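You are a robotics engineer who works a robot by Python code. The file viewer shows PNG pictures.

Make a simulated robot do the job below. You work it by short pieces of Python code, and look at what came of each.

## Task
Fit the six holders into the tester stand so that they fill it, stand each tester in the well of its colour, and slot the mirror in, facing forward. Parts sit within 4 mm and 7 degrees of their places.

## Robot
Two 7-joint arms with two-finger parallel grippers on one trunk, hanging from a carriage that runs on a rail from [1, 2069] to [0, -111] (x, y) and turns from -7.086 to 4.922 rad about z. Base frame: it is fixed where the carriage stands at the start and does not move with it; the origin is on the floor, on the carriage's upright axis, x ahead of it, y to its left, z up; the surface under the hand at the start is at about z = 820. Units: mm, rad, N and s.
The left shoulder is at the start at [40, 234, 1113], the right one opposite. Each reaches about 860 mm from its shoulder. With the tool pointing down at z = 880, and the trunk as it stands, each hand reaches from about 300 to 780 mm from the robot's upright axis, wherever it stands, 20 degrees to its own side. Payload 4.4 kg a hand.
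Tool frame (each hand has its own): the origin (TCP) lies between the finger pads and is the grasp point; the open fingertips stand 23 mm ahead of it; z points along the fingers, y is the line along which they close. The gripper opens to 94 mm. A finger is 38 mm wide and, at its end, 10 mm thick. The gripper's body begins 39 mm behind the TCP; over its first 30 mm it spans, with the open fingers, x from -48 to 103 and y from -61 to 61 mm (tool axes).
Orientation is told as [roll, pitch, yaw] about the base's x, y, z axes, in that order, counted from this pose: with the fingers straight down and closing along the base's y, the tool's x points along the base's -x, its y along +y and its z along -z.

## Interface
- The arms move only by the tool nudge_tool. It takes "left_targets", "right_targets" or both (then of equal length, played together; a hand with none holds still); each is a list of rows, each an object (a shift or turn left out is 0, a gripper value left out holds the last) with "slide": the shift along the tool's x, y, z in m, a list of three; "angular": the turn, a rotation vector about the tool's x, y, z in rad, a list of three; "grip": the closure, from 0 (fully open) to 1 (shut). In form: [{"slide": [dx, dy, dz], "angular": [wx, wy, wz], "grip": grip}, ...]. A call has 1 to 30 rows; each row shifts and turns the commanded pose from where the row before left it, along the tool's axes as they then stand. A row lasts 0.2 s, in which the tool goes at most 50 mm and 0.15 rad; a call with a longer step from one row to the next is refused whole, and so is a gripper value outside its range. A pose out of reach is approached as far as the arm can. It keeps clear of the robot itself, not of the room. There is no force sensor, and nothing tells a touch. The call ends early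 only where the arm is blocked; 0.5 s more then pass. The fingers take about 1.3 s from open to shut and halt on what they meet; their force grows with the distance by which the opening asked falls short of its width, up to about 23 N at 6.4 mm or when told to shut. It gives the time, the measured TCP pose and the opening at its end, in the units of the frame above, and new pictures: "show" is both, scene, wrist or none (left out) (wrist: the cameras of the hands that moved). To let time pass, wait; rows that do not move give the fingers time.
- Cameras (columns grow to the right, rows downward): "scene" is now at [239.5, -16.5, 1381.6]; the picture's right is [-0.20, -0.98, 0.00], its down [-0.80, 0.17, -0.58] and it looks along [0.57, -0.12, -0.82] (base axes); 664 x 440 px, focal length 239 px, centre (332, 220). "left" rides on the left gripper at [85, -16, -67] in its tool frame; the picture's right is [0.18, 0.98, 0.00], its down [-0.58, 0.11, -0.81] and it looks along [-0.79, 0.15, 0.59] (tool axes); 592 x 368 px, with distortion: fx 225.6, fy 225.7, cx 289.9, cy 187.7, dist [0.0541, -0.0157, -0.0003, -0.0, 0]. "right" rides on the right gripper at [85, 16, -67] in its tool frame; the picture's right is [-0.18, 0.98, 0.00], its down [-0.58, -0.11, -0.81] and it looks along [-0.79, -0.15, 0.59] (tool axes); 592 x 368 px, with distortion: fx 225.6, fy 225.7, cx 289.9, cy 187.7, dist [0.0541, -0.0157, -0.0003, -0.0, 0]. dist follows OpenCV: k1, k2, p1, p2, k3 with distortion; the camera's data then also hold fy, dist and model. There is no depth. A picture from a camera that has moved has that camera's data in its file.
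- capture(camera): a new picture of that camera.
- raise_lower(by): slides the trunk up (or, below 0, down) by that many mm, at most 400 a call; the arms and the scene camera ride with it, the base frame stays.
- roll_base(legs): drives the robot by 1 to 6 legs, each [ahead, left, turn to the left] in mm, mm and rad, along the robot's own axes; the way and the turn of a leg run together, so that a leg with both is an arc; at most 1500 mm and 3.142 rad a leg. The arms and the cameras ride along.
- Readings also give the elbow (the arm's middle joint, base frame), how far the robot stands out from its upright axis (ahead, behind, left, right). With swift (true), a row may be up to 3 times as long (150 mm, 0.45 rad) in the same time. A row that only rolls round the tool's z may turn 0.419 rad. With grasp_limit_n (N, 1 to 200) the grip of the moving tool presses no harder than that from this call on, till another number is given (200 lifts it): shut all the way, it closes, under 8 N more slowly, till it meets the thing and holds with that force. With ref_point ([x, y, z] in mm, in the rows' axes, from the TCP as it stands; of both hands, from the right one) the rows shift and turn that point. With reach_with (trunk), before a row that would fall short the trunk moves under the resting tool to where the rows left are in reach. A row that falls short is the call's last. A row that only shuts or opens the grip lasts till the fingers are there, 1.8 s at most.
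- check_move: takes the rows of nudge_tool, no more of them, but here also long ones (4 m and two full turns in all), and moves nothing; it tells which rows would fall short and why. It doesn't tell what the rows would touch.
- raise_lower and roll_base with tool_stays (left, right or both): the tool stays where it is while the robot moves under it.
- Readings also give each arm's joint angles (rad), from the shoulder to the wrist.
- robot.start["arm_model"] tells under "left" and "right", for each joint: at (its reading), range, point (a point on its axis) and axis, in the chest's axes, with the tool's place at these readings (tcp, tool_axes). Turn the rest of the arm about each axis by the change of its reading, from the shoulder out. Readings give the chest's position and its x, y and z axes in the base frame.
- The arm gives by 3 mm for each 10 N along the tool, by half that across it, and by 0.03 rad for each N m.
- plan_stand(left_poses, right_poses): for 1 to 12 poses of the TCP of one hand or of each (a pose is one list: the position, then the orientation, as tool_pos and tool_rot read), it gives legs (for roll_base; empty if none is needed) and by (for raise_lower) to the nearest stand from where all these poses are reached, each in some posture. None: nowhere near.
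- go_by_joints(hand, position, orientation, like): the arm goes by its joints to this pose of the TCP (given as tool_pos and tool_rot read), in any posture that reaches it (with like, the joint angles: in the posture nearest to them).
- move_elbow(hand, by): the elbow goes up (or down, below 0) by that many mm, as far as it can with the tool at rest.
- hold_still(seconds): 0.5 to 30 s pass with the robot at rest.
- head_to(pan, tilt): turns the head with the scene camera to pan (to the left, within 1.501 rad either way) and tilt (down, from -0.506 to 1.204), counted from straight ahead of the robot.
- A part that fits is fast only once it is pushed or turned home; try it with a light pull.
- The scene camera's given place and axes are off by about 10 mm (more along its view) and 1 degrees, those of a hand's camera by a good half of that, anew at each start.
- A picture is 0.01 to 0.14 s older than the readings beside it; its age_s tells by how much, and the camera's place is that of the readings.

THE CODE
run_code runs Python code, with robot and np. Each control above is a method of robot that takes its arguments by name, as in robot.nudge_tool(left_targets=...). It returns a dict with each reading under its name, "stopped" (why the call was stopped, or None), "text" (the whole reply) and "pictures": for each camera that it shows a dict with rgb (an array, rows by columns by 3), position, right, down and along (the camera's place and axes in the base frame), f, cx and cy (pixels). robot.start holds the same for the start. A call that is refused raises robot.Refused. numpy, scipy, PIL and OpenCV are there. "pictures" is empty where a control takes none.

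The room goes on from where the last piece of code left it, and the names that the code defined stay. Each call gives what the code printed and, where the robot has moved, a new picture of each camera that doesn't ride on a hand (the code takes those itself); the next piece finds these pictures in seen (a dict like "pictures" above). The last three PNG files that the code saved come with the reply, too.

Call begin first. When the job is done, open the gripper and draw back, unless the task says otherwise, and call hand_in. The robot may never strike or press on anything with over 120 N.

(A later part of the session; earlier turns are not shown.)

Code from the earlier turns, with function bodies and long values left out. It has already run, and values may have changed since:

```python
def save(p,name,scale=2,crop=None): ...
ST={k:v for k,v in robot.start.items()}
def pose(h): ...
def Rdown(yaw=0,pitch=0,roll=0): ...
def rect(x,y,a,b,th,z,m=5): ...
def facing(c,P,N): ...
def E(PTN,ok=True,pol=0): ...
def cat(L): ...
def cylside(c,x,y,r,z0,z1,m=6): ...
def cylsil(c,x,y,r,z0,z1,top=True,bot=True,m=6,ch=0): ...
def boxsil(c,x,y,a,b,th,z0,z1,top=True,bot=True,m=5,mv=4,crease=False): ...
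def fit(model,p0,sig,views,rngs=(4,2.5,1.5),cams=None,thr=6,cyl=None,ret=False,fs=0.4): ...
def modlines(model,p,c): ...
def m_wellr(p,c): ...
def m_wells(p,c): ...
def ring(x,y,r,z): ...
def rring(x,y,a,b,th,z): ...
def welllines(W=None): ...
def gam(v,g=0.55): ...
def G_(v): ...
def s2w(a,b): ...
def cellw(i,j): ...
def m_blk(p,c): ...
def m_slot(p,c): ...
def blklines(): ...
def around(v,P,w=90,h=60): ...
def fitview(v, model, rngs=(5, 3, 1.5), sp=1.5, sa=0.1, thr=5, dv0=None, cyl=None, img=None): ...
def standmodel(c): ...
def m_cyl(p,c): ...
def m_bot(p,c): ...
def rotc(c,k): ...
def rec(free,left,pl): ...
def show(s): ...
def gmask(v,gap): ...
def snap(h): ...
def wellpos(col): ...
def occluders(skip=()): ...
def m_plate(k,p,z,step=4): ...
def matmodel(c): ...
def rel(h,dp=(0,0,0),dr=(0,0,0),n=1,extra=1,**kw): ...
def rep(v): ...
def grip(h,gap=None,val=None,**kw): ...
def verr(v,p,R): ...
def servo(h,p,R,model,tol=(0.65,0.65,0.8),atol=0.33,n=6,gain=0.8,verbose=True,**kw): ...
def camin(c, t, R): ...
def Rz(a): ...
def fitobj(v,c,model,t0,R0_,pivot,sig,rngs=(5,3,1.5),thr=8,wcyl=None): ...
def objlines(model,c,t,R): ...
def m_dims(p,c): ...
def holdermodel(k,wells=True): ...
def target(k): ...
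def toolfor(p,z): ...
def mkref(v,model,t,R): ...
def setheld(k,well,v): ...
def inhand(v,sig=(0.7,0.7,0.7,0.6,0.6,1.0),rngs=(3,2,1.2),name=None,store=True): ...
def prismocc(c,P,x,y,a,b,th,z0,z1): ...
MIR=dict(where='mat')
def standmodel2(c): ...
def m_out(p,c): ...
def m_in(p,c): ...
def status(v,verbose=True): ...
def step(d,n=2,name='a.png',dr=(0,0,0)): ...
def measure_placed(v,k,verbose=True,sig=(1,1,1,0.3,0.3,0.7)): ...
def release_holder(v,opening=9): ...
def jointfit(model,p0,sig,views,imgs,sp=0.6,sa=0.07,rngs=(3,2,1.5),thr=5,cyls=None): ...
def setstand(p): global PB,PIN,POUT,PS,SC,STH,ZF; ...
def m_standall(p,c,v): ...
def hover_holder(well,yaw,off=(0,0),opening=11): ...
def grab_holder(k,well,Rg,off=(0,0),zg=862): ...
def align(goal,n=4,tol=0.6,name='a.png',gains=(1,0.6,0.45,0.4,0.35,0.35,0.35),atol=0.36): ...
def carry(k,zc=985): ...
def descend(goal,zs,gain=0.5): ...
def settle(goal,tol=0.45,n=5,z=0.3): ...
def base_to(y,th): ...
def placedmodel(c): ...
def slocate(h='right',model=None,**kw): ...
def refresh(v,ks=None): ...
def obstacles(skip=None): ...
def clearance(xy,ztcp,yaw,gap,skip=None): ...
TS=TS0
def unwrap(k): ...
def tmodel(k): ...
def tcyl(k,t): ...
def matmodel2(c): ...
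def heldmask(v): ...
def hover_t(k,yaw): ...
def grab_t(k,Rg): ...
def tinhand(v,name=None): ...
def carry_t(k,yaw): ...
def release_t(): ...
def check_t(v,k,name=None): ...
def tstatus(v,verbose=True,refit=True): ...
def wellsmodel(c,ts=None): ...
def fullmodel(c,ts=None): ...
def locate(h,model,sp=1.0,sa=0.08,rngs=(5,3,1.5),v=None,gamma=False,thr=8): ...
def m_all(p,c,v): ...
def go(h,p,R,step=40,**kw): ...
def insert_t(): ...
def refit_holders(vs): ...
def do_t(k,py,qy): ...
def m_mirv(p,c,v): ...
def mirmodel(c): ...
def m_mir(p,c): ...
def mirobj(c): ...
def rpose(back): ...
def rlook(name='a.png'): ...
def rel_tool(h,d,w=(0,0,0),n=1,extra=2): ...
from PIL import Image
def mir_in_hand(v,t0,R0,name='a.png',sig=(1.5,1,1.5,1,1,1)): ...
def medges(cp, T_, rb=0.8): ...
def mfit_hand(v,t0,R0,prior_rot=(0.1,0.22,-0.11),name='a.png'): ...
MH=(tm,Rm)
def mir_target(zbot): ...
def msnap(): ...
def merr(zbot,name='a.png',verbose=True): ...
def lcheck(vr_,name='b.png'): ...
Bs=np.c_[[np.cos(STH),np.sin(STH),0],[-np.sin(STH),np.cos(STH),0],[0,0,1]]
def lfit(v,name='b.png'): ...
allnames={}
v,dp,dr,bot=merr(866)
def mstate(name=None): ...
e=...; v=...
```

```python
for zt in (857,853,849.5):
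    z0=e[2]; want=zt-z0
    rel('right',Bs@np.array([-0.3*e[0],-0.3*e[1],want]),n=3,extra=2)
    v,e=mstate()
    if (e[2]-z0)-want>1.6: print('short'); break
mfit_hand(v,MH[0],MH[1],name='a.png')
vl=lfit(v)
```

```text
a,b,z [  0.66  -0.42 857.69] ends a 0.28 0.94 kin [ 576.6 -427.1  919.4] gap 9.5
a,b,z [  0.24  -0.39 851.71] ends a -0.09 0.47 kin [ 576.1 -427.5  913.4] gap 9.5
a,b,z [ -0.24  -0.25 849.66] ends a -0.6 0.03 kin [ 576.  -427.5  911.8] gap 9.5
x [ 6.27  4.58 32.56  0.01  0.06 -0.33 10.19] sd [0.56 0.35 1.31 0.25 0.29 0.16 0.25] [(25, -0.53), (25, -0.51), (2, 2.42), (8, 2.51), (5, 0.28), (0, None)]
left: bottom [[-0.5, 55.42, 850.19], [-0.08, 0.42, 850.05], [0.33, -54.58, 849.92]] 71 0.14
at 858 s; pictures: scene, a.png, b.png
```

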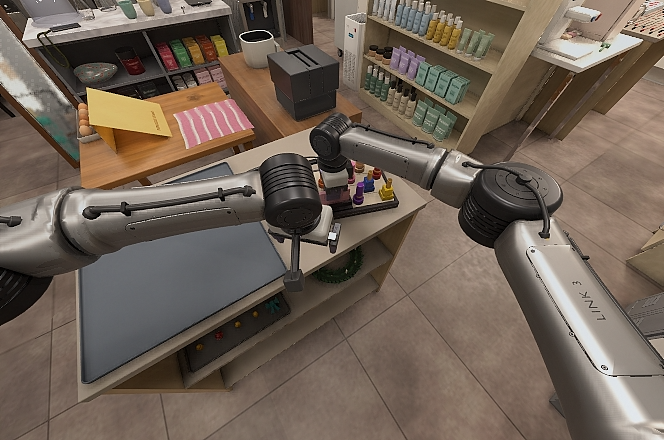

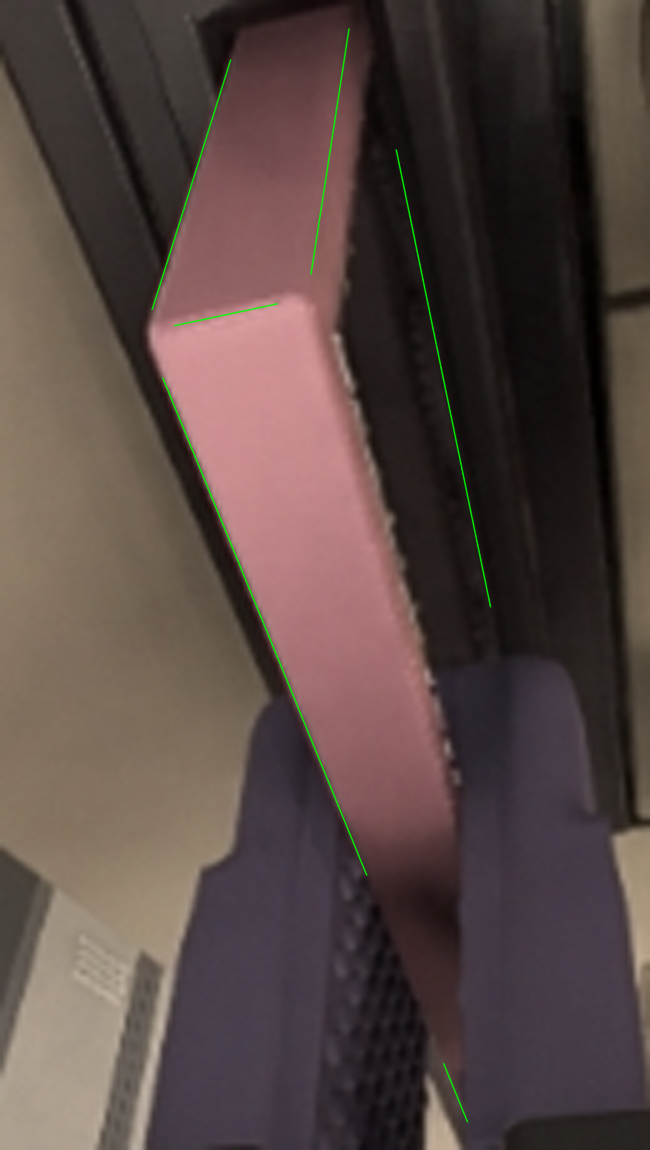

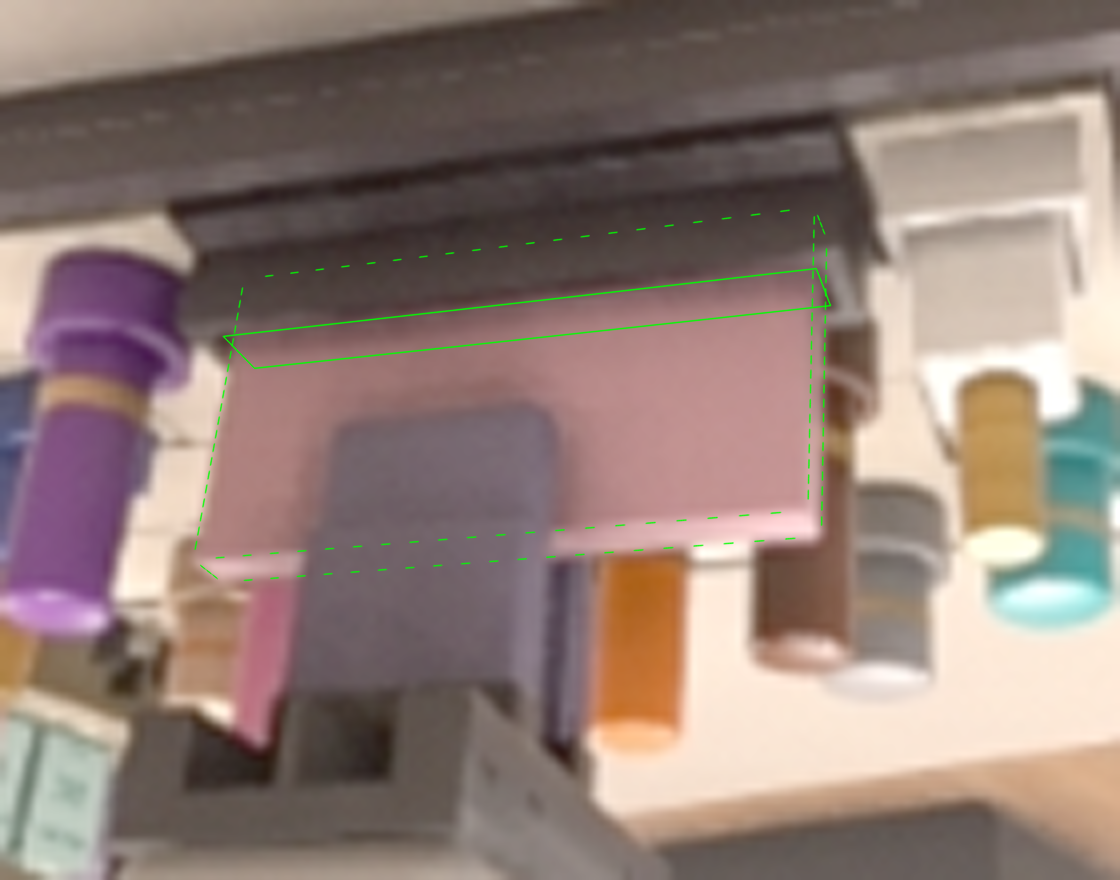

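```python
for dz in (-2.0,-1.5):
    rel('right',Bs@np.array([0,0,dz]),n=2,extra=2)
    v,e=mstate()
    vl=lfit(v)
mfit_hand(v,MH[0],MH[1],name='a.png')
```

```text
a,b,z [ -0.43  -0.12 847.77] ends a -0.79 -0.17 kin [ 574.8 -426.2  910. ] gap 9.5
left: bottom [[-0.58, 55.66, 848.26], [-0.33, 0.66, 848.19], [-0.09, -54.35, 848.12]] 75 0.19
a,b,z [ -0.05   0.07 846.9 ] ends a -0.38 0.17 kin [ 576.  -427.4  908.4] gap 9.5
left: bottom [[-0.17, 55.78, 847.26], [0.17, 0.78, 847.33], [0.51, -54.22, 847.41]] 75 0.22
x [ 6.32  4.57 32.54 -0.01  0.14 -0.27 10.2 ] sd [0.56 0.35 1.31 0.24 0.27 0.16 0.24] [(25, -0.13), (25, -0.48), (3, 3.12), (8, 2.45), (7, -0.01), (0, None)]
at 860 s; pictures: scene, b.png, a.png
```

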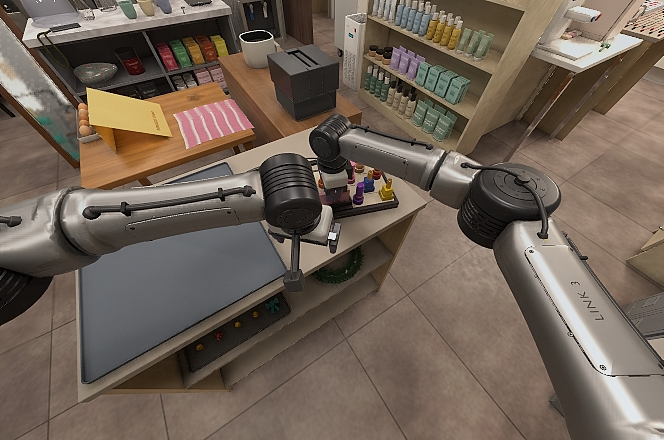

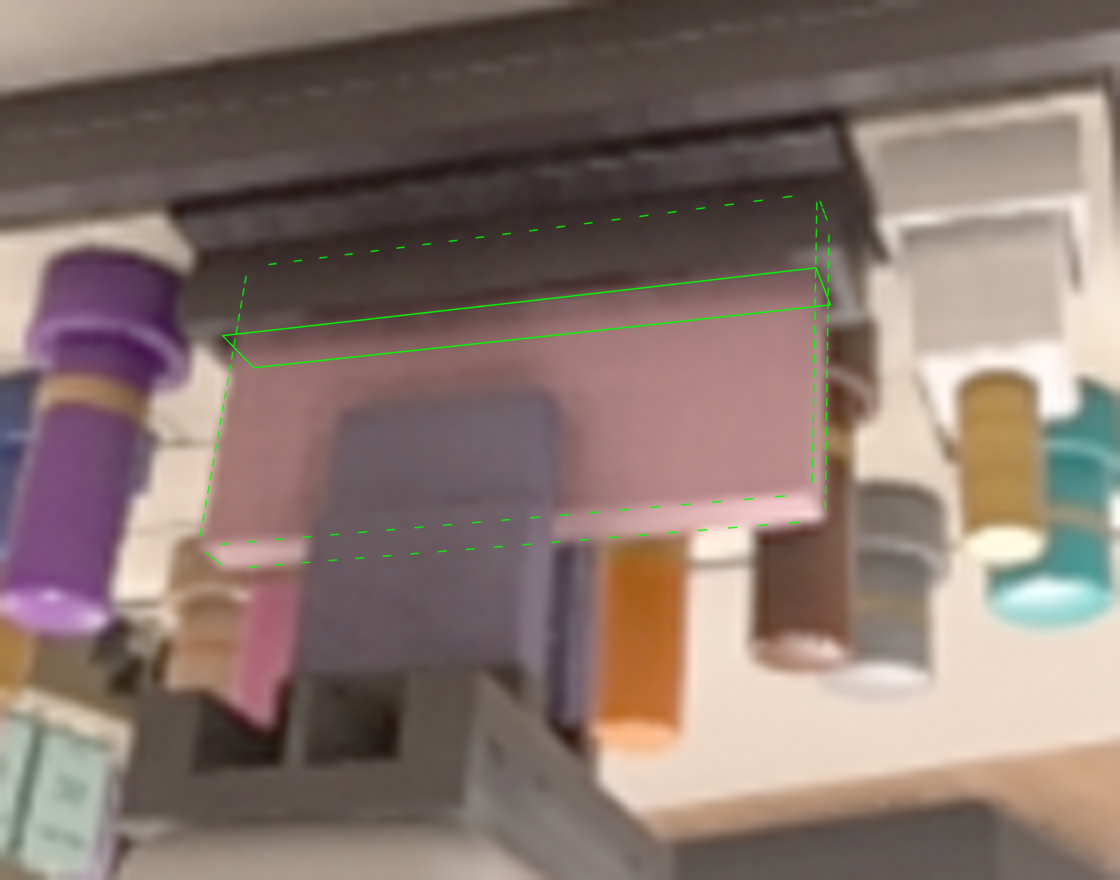

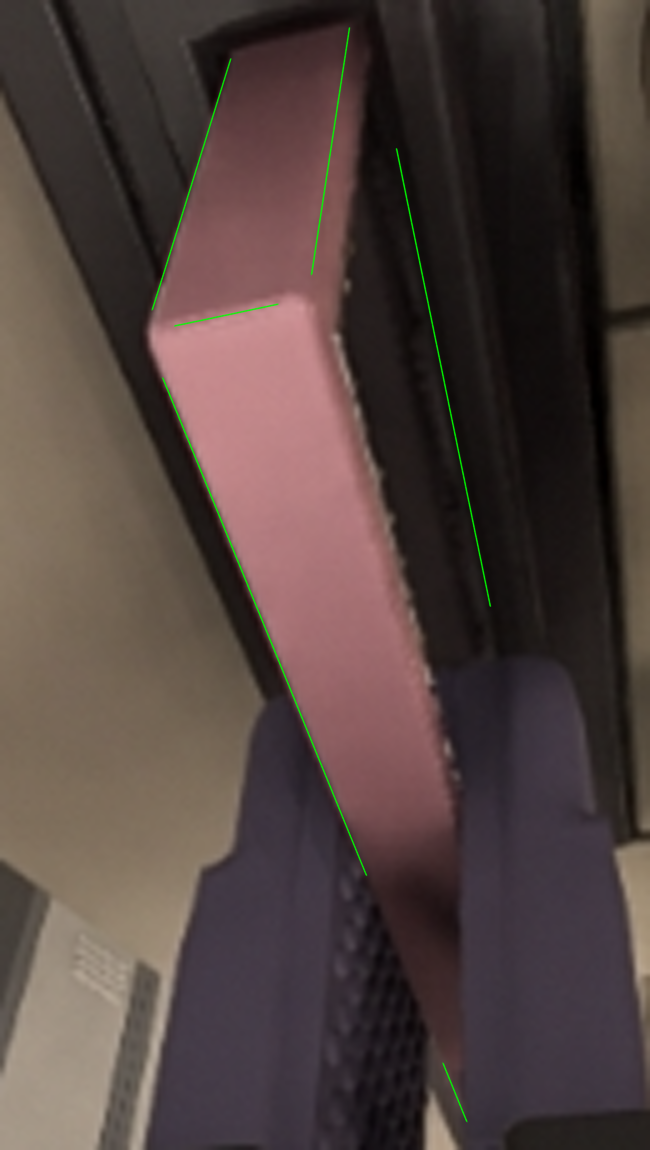

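```python
rel('right',Bs@np.array([0,0,-1.8]),n=2,extra=2)
v,e=mstate()
vl=lfit(v)
```

```text
a,b,z [  0.88  -0.02 846.76] ends a 0.61 1.05 kin [ 577.3 -427.9  909.4] gap 9.5
left: bottom [[0.85, 55.48, 847.23], [1.13, 0.48, 847.28], [1.41, -54.52, 847.32]] 72 0.24
at 861 s; pictures: scene, b.png
```

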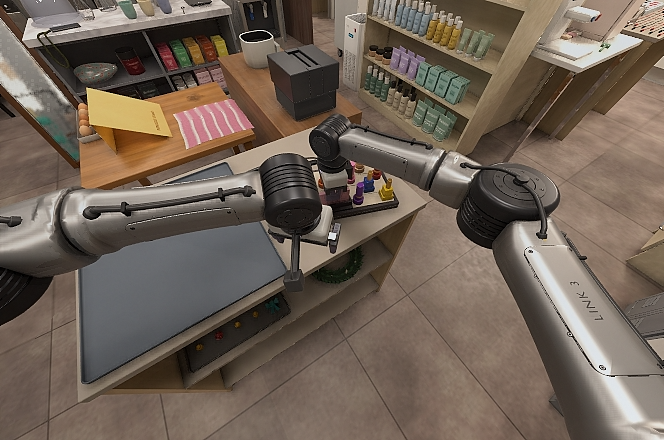

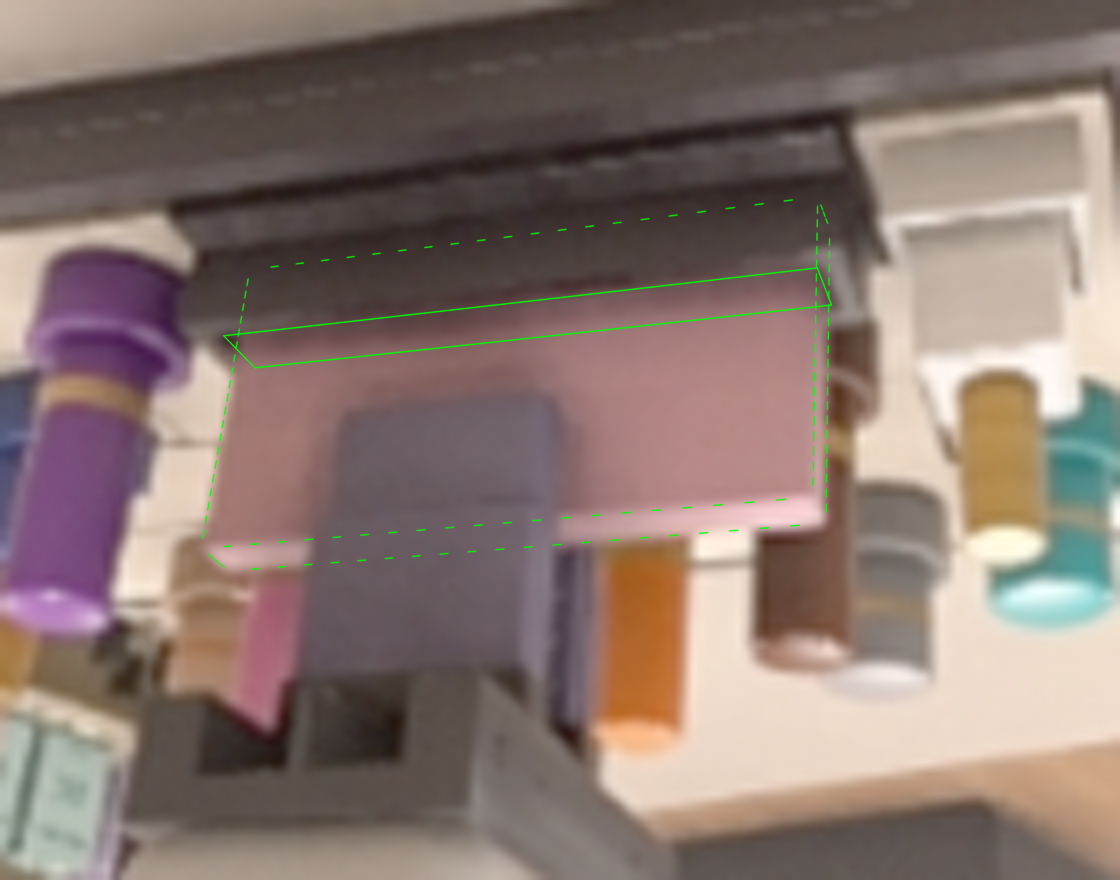

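```python
rel('right',Bs@np.array([-0.2,0,1.6]),n=1,extra=2)
v,e=mstate()
vlast=v
print(grip('right',19))
vl=lfit(vlast,None)
rel('right',[0,0,12],n=2,extra=1)
rel('right',[0,0,20],n=2,extra=1)
rel('right',[0,0,60],n=3,extra=2)
MIR['where']='stand'
vl=lfit(vlast)
vr=snap('right'); save(vr,'a.png',2.4)
print(pose('right')[0])
```

```text
a,b,z [  0.88  -0.04 846.78] ends a 0.62 1.04 kin [ 577.3 -427.9  909.4] gap 9.5
18.4
left: bottom [[0.83, 55.53, 847.16], [1.07, 0.53, 847.27], [1.31, -54.47, 847.39]] 74 0.24
left: bottom [[0.87, 55.5, 847.19], [1.09, 0.5, 847.21], [1.3, -54.5, 847.23]] 92 0.2
[ 575.6 -426.6  999.9]
at 865 s; pictures: scene, b.png, a.png
```

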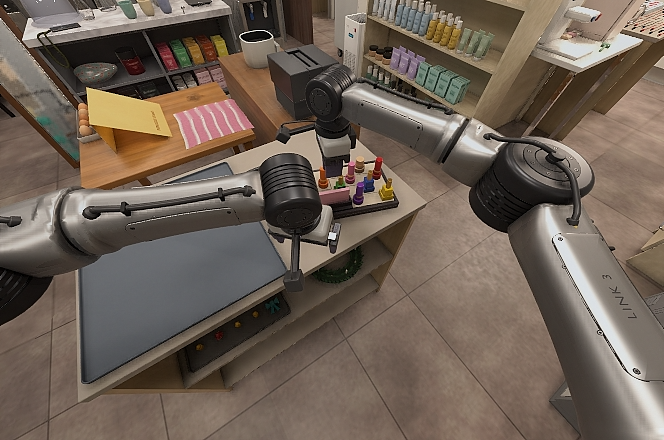

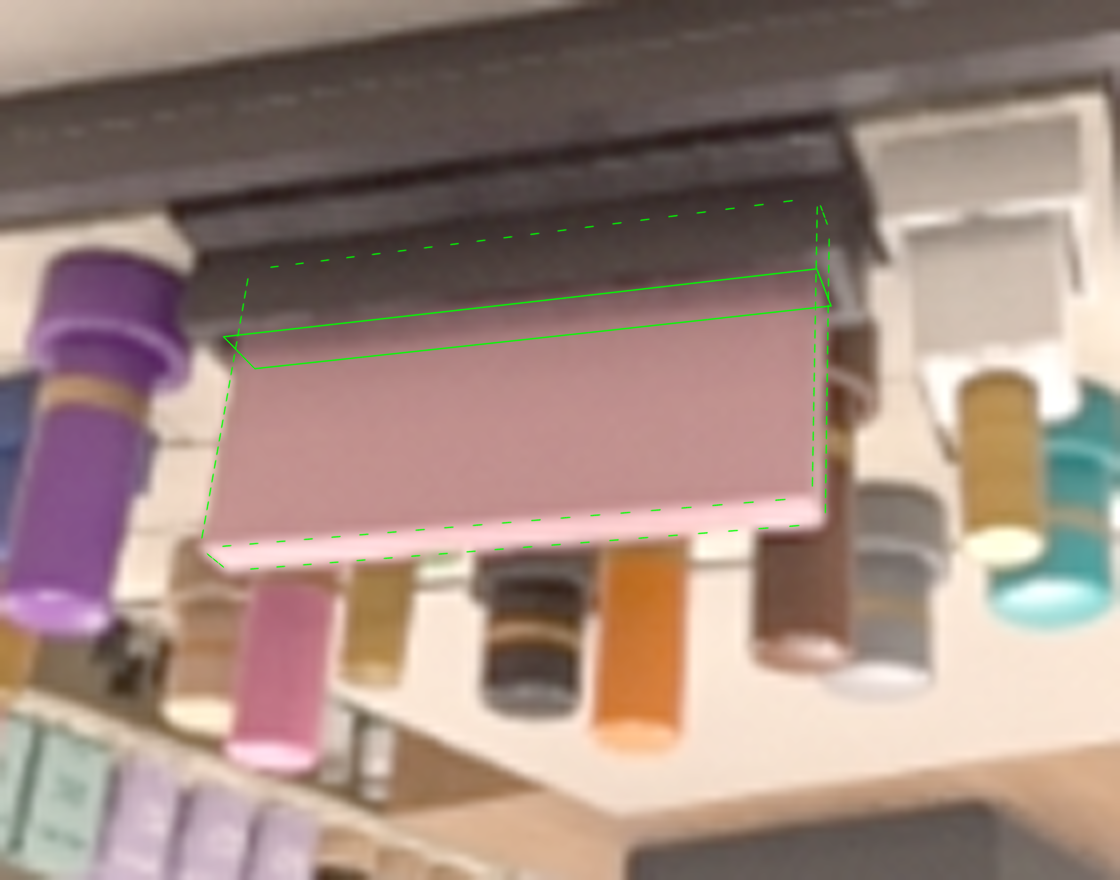

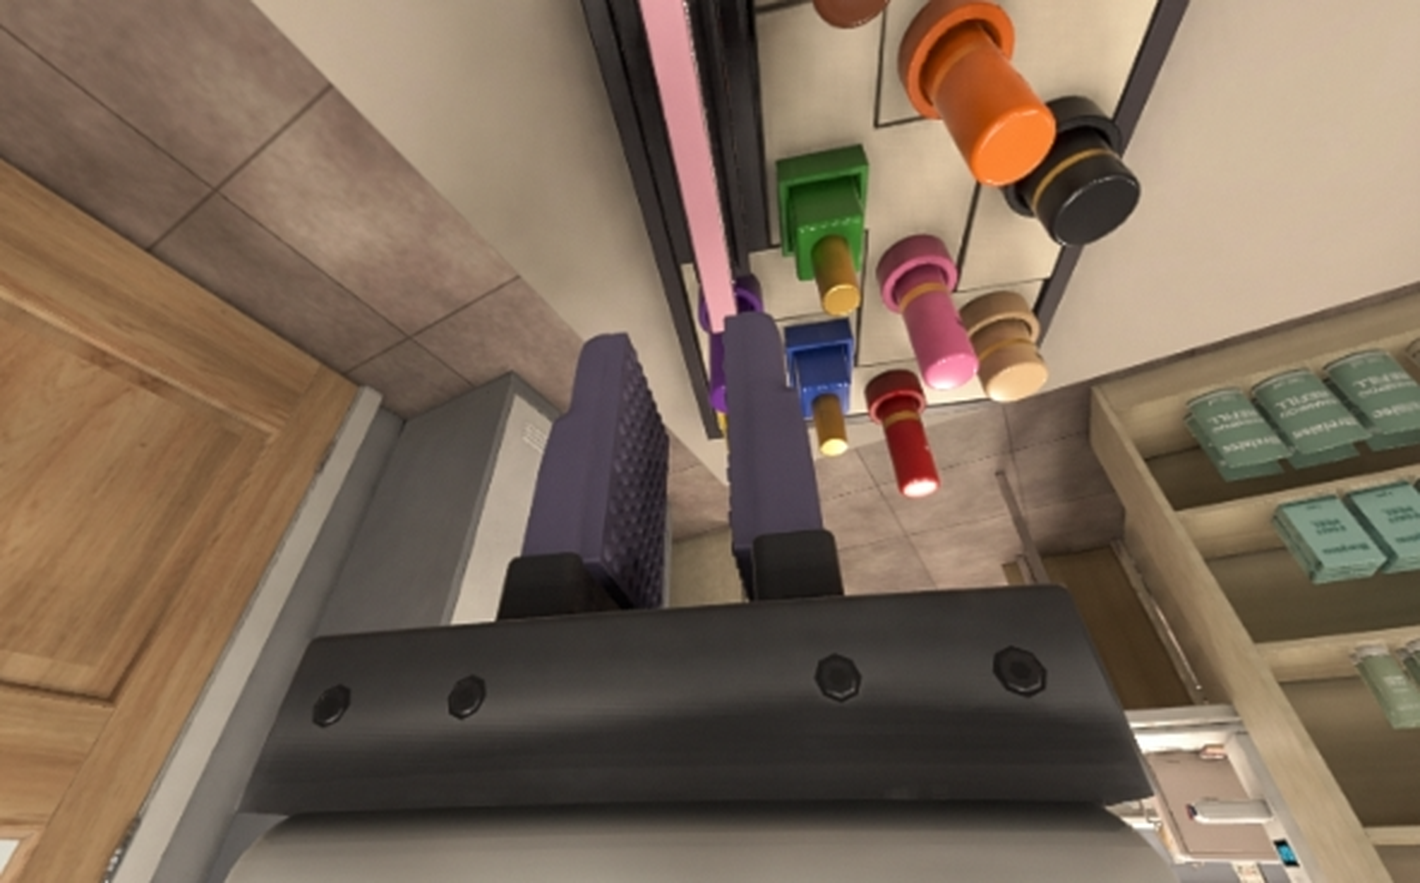

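```python
rel('left',[-20,40,60],n=3,extra=1)
go('left',[500,60,1080],Rdown(-20,0,0))
grip('right',94)
pf=np.r_[s2w(75,70)[:2],1030]
go('right',pf,Rdown(-145,0,0))
vf=snap('right'); slocate(v=vf,name=None)
Image.fromarray(vf['rgb'][::-1,::-1]).resize((1480,920),Image.LANCZOS).save('a.png')
print(ST['right_joint angles'])
```

```text
left at [ 501.2   58.5 1084.4] err [ 1.2 -1.5  4.4] [-0.17 -0.12 -0.34] gap 93.8
Traceback (most recent call last):
  File "code109", line 5, in <module>
    go('right',pf,Rdown(-145,0,0))
    ~~^^^^^^^^^^^^^^^^^^^^^^^^^^^^
  File "code71", line 6, in go
    _go(h,p,R,step,**kw)
    ~~~^^^^^^^^^^^^^^^^^
  File "code33", line 17, in go
    if 'every row' not in t: raise RuntimeError(t)
                             ^^^^^^^^^^^^^^^^^^^^^
RuntimeError: right hand would fall short: row 6, 7, 8, 9, 10 (row 6: the arm is stretched; short by 15.0 mm and 0.052 rad; no clear posture reaches the last pose from here; with reach_with the robot looks for a place from which the rows are in reach)
at 871 s; pictures: scene
```

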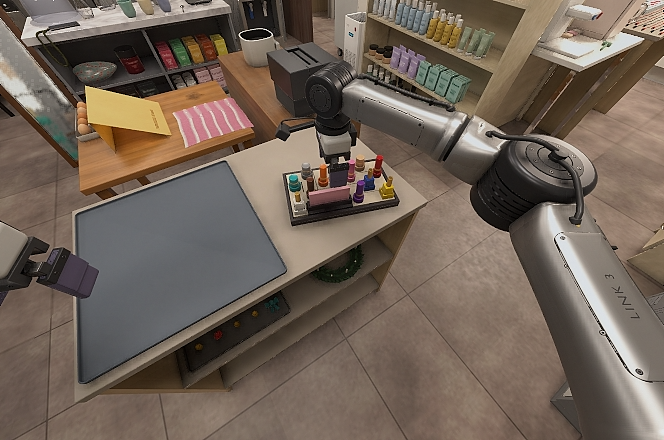

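```python
rel('right',[0,0,30],n=2,extra=1)
base_to(-90,0)
pf=np.r_[s2w(55,55)[:2],1020]
for yaw in (-160,-150,-140):
    try:
        go('right',pf,Rdown(yaw,0,0)); break
    except RuntimeError as ex: print(yaw,str(ex)[:200])
vf=snap('right'); slocate(v=vf,name=None)
Image.fromarray(vf['rgb'][::-1,::-1]).resize((1480,920),Image.LANCZOS).save('a.png')
print(ST['right_joint angles'])
```

```text
base [-2.3, -88.3, -0.006] [] R [656.7, -213.5, 1031.5] L [422.9, 220.0, 1085.3] [229.1, 468.0, 1169.6]
right at [ 697.1 -448.2 1020.6] err [ 2.4 -1.   0.6] [ 0.2   0.13 -0.2 ] gap 93.9
[1.667, 0.525, -1.534, 0.74, 1.566, -1.691, 2.998]
at 877 s; pictures: scene, a.png
```

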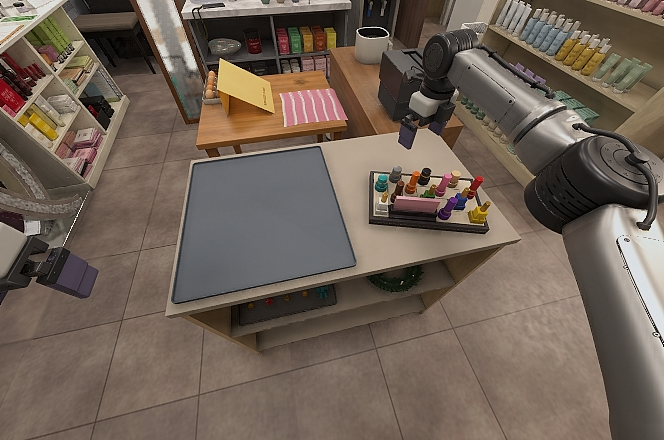

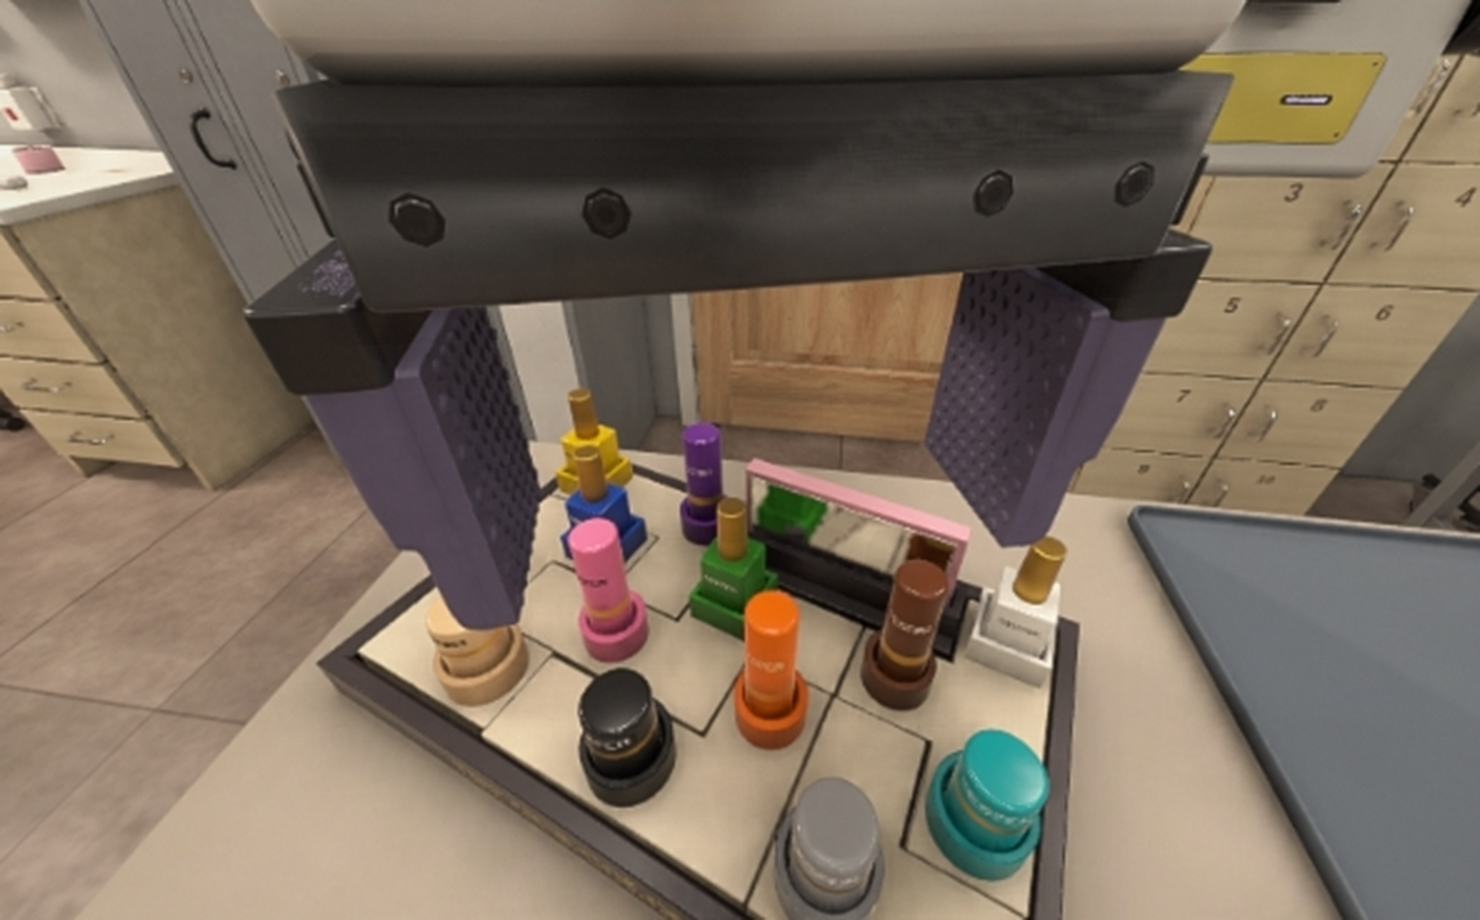

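```python
fv=[vf]
for ab,yaw,z in [((10,-40),-110,1040),((-10,-20),-20,1040),((10,0),60,1040)]:
    go('right',np.r_[s2w(*ab)[:2],z],Rdown(yaw,0,0))
    w=snap('right'); slocate(v=w,name=None); fv.append(w)
refit_holders(fv)
for k in TS:
    print(k,end=': ')
    try: check_t(fv[2],k)
    except Exception as ex: print('err',ex)
for w,nm in zip(fv[1:],'abc'):
    Image.fromarray(w['rgb'][::-1,::-1]).resize((1480,920),Image.LANCZOS).save(nm+'.png')
```

```text
right at [ 620.5 -521.6 1042.2] err [-0.9  1.1  2.2] [-0.15 -0.25  0.22] gap 93.9
right at [ 606.4 -499.  1037.9] err [-2.6 -1.7 -2.1] [-0.1   0.22  0.  ] gap 93.9
right at [ 636.1 -483.9 1038.5] err [ 1.8  0.9 -1.5] [0.39 0.11 0.33] gap 93.9
{'n': 695, 'med': np.float64(0.115), 'inl': np.float64(0.978)} {440: [-0.9, 0.8, 0.1], 441: [-0.6, 0.8, -0.0], 442: [-0.5, -0.2, -0.1], 443: [0.7, 0.2, -0.1]}
T [0.99 0.63] 0.03 | L1 [ 0.34 -0.  ] 0.3 | L2 [-0.26 -0.02] -0.19 | U [-1.13  0.69] 0.38 | V [-0.01 -0.32] 0.25 | N [-0.08  0.21] -0.55 | 
black:    black in well: {'n': 24, 'med': 0.18, 'inl': 0.88, 'd': array([ 0.35, -0.22,  0.58,  0.04,  0.11, -0.  ]), 'sd': array([0.67, 0.35, 0.77, 0.57, 0.67, 0.01])}
orange:    orange in well: {'n': 30, 'med': 0.13, 'inl': 0.93, 'd': array([ 0.12, -0.4 ,  0.23,  0.09,  0.07, -0.  ]), 'sd': array([0.66, 0.35, 0.8 , 0.35, 0.58, 0.01])}
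teal:    teal in well: {'n': 26, 'med': 0.25, 'inl': 0.92, 'd': array([-0.  ,  0.27,  1.24,  0.02, -0.1 , -0.  ]), 'sd': array([0.52, 0.49, 0.7 , 0.58, 0.58, 0.01])}
tan:    tan in well: {'n': 23, 'med': 0.12, 'inl': 0.91, 'd': array([-0.43, -0.31,  0.07, -0.  , -0.26,  0.  ]), 'sd': array([0.46, 0.64, 0.74, 0.65, 0.6 , 0.01])}
blue:    blue in well: {'n': 29, 'med': 0.26, 'inl': 0.9, 'd': array([-0.27,  0.36, -0.07,  0.59, -0.4 , -0.04]), 'sd': array([0.51, 0.44, 0.83, 0.39, 0.44, 1.54])}
red:    red in well: {'n': 30, 'med': 0.11, 'inl': 0.87, 'd': array([-0.16, -0.24,  0.28, -0.08, -0.21,  0.  ]), 'sd': array([0.57, 0.57, 0.74, 0.48, 0.51, 0.01])}
white:    white in well: {'n': 0, 'inl': 0}
green:    green in well: {'n': 30, 'med': 0.36, 'inl': 0.63, 'd': array([-0.17,  0.34,  0.79,  0.22,  0.19, -0.1 ]), 'sd': array([0.66, 0.36, 0.9 , 0.36, 0.57, 1.28])}
grey:    grey in well: {'n': 16, 'med': 0.46, 'inl': 0.75, 'd': array([ 0.23,  0.44,  0.25, -0.02, -0.09, -0.  ]), 'sd': array([0.49, 0.74, 0.88, 0.66, 0.58, 0.01])}
yellow:    yellow in well: {'n': 25, 'med': 0.27, 'inl': 0.88, 'd': array([-0.31,  0.32, -0.09, -0.32, -0.58,  0.23]), 'sd': array([0.35, 0.67, 0.82, 0.57, 0.3 , 1.26])}
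pink:    pink in well: {'n': 29, 'med': 0.12, 'inl': 0.93, 'd': array([ 0.47, -0.42, -0.05,  0.12,  0.1 ,  0.  ]), 'sd': array([0.67, 0.37, 0.81, 0.37, 0.58, 0.01])}
brown:    brown in well: {'n': 19, 'med': 0.09, 'inl': 0.84, 'd': array([-0.35,  0.38,  0.62,  0.23, -0.63, -0.  ]), 'sd': array([0.5 , 0.55, 0.82, 0.45, 0.46, 0.01])}
purple:    purple in well: {'n': 7, 'inl': 0}
at 886 s; pictures: scene, a.png, b.png, c.png
```

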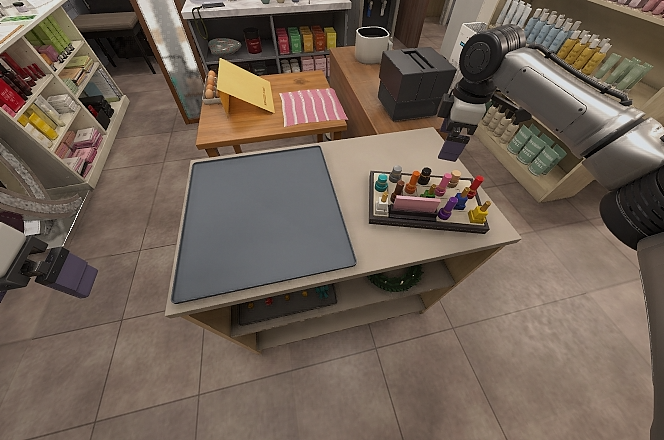

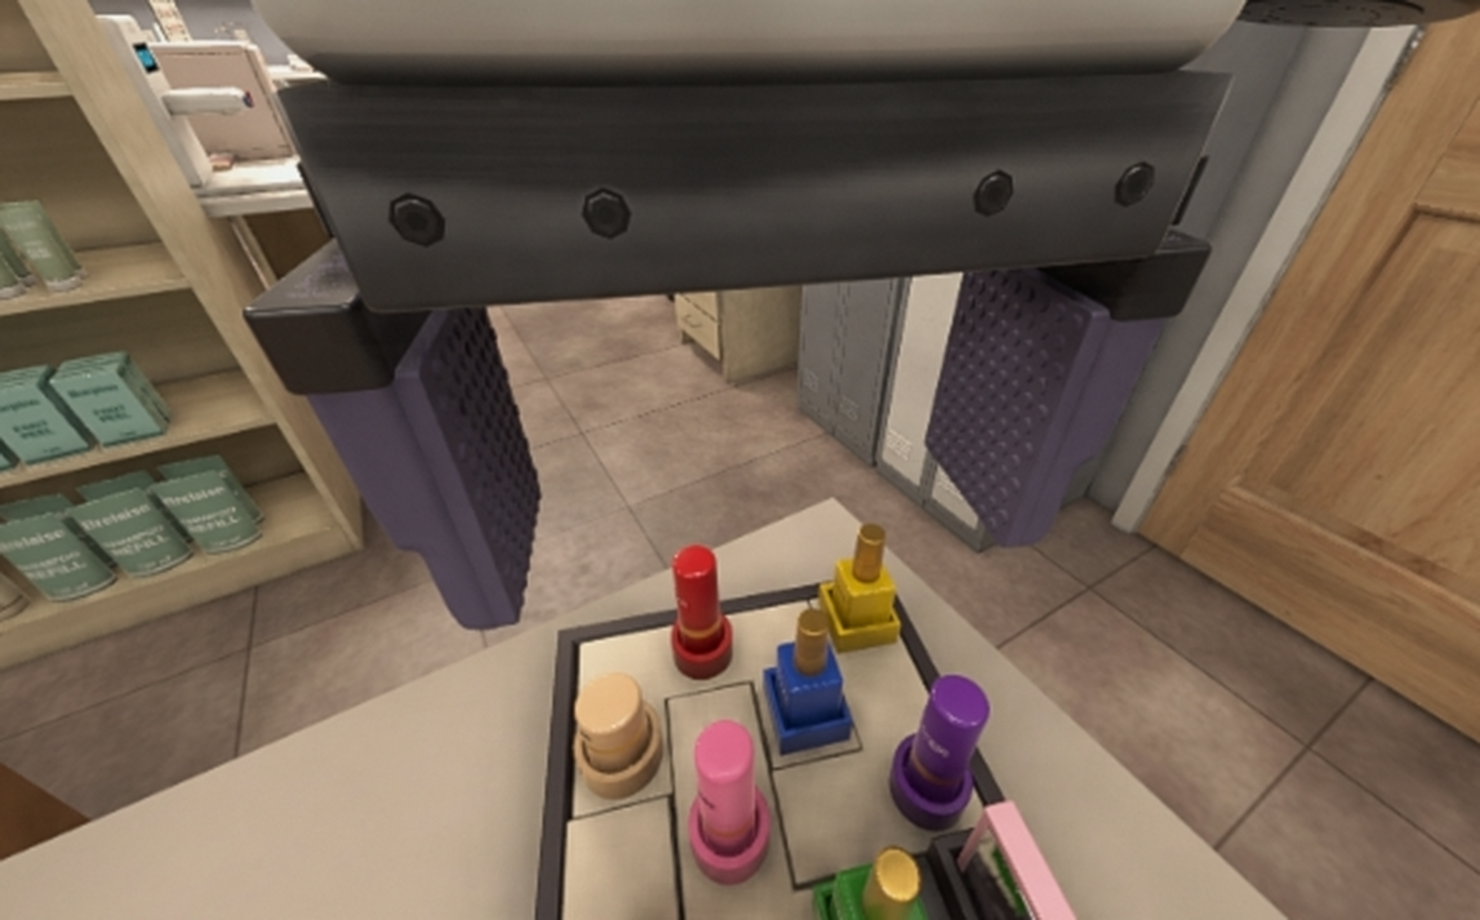

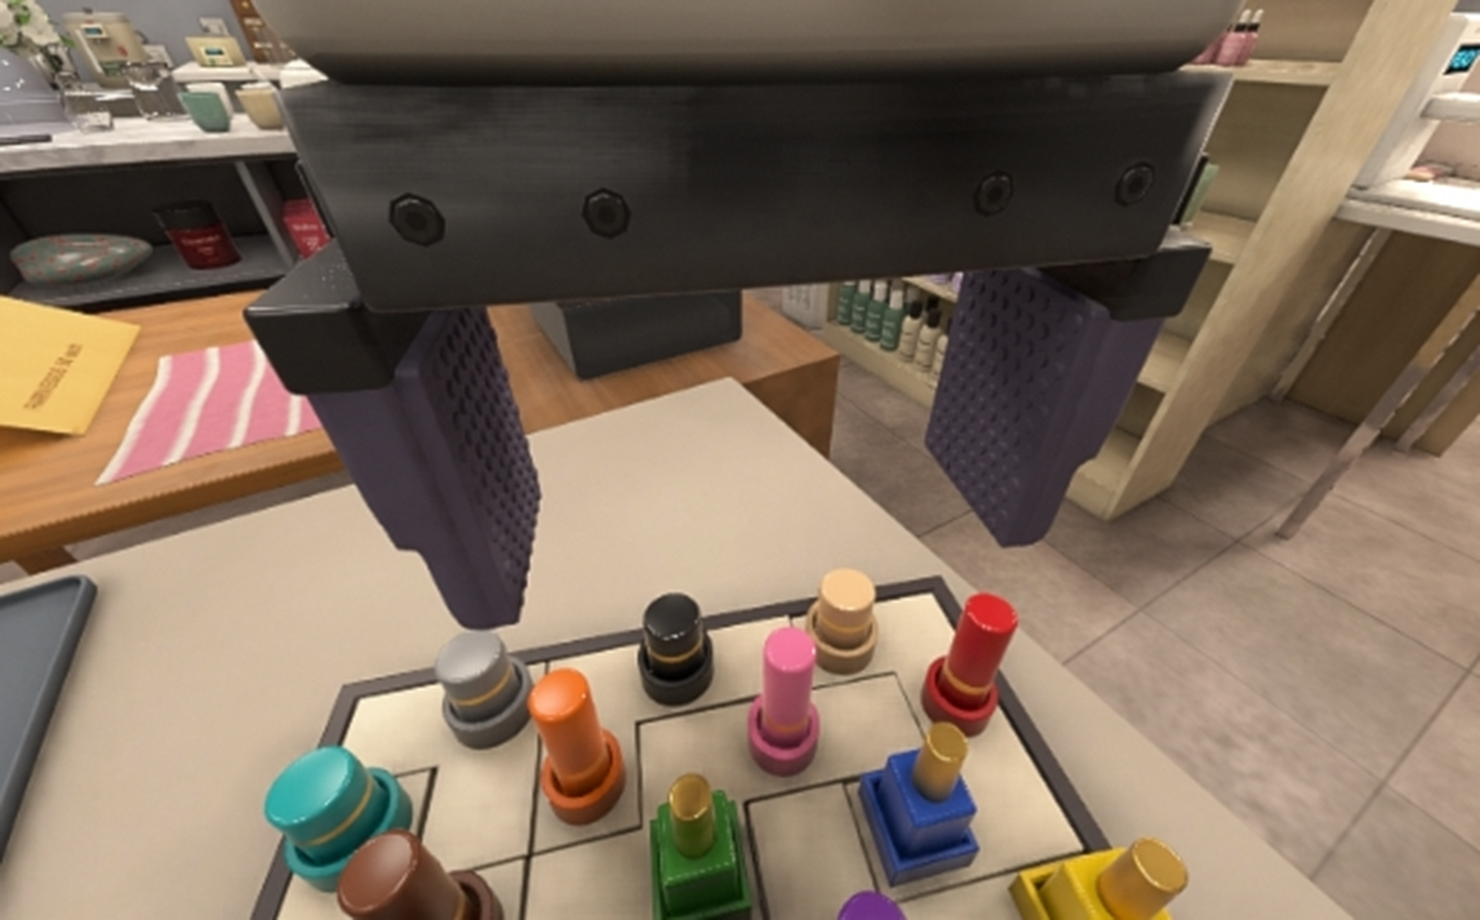

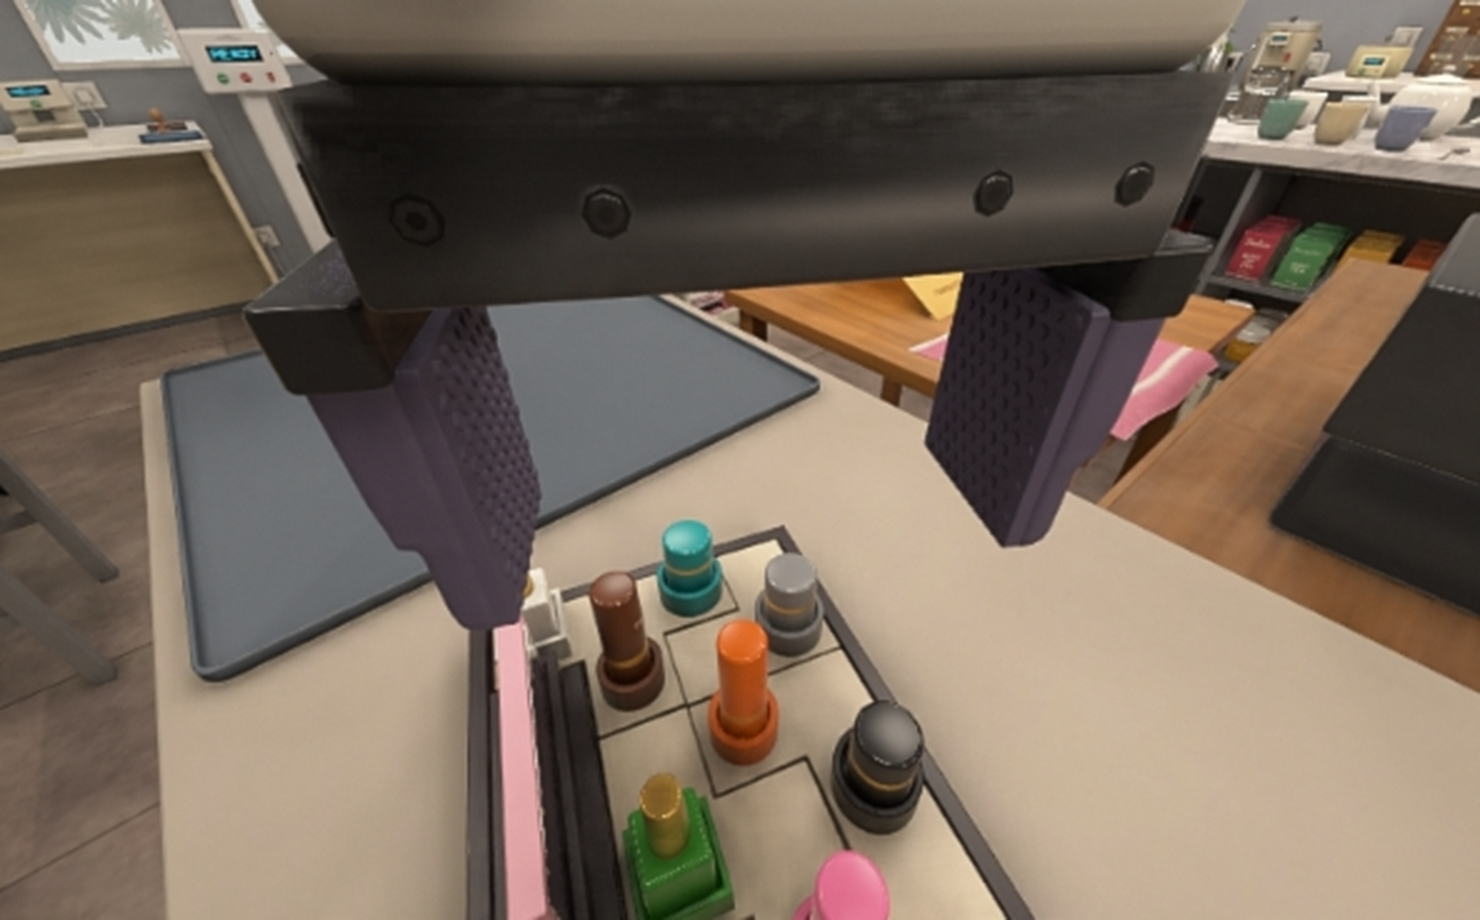

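```python
for k in ('white','purple'): check_t(fv[0],k)
check_t(fv[1],'purple')
go('right',[560,-470,1100],Rdown(0,0,0))
go('right',[400,-400,1120],Rdown(0,0,0))
r=robot.hold_still(seconds=2.0)
print(r['right_tool_pos'],r['right_finger_gap'],r['left_tool_pos'],r['left_finger_gap'])
w=snap('right'); Image.fromarray(w['rgb'][::-1,::-1]).resize((1480,920),Image.LANCZOS).save('a.png')
s=robot.capture(camera='scene')['pictures']['scene']
Image.fromarray(s['rgb']).crop((340,140,520,260)).resize((1260,840),Image.LANCZOS).save('b.png')
```

```text
white in well: {'n': 22, 'med': 0.26, 'inl': 0.86, 'd': array([-0.54,  0.23,  0.11,  0.26,  0.35, -0.21]), 'sd': array([0.39, 0.81, 0.72, 0.62, 0.42, 1.34])}
   purple in well: {'n': 26, 'med': 0.11, 'inl': 0.96, 'd': array([-0.41, -0.1 ,  0.48,  0.  , -0.2 ,  0.  ]), 'sd': array([0.75, 0.6 , 0.63, 0.53, 0.6 , 0.01])}
   purple in well: {'n': 28, 'med': 0.1, 'inl': 0.89, 'd': array([ 0.07, -0.34,  0.46, -0.09, -0.34, -0.  ]), 'sd': array([0.51, 0.57, 0.79, 0.48, 0.48, 0.01])}
right at [ 559.2 -470.8 1100. ] err [-0.8 -0.8  0. ] [-0.29 -0.17 -0.34] gap 93.9
right at [ 399.6 -399.8 1121.4] err [-0.4  0.2  1.4] [ 0.06 -0.29 -0.29] gap 93.9
[400.0, -400.1, 1121.6] 93.9 [422.8, 220.0, 1085.3] 93.8
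at 892 s; pictures: scene, a.png, b.png
```

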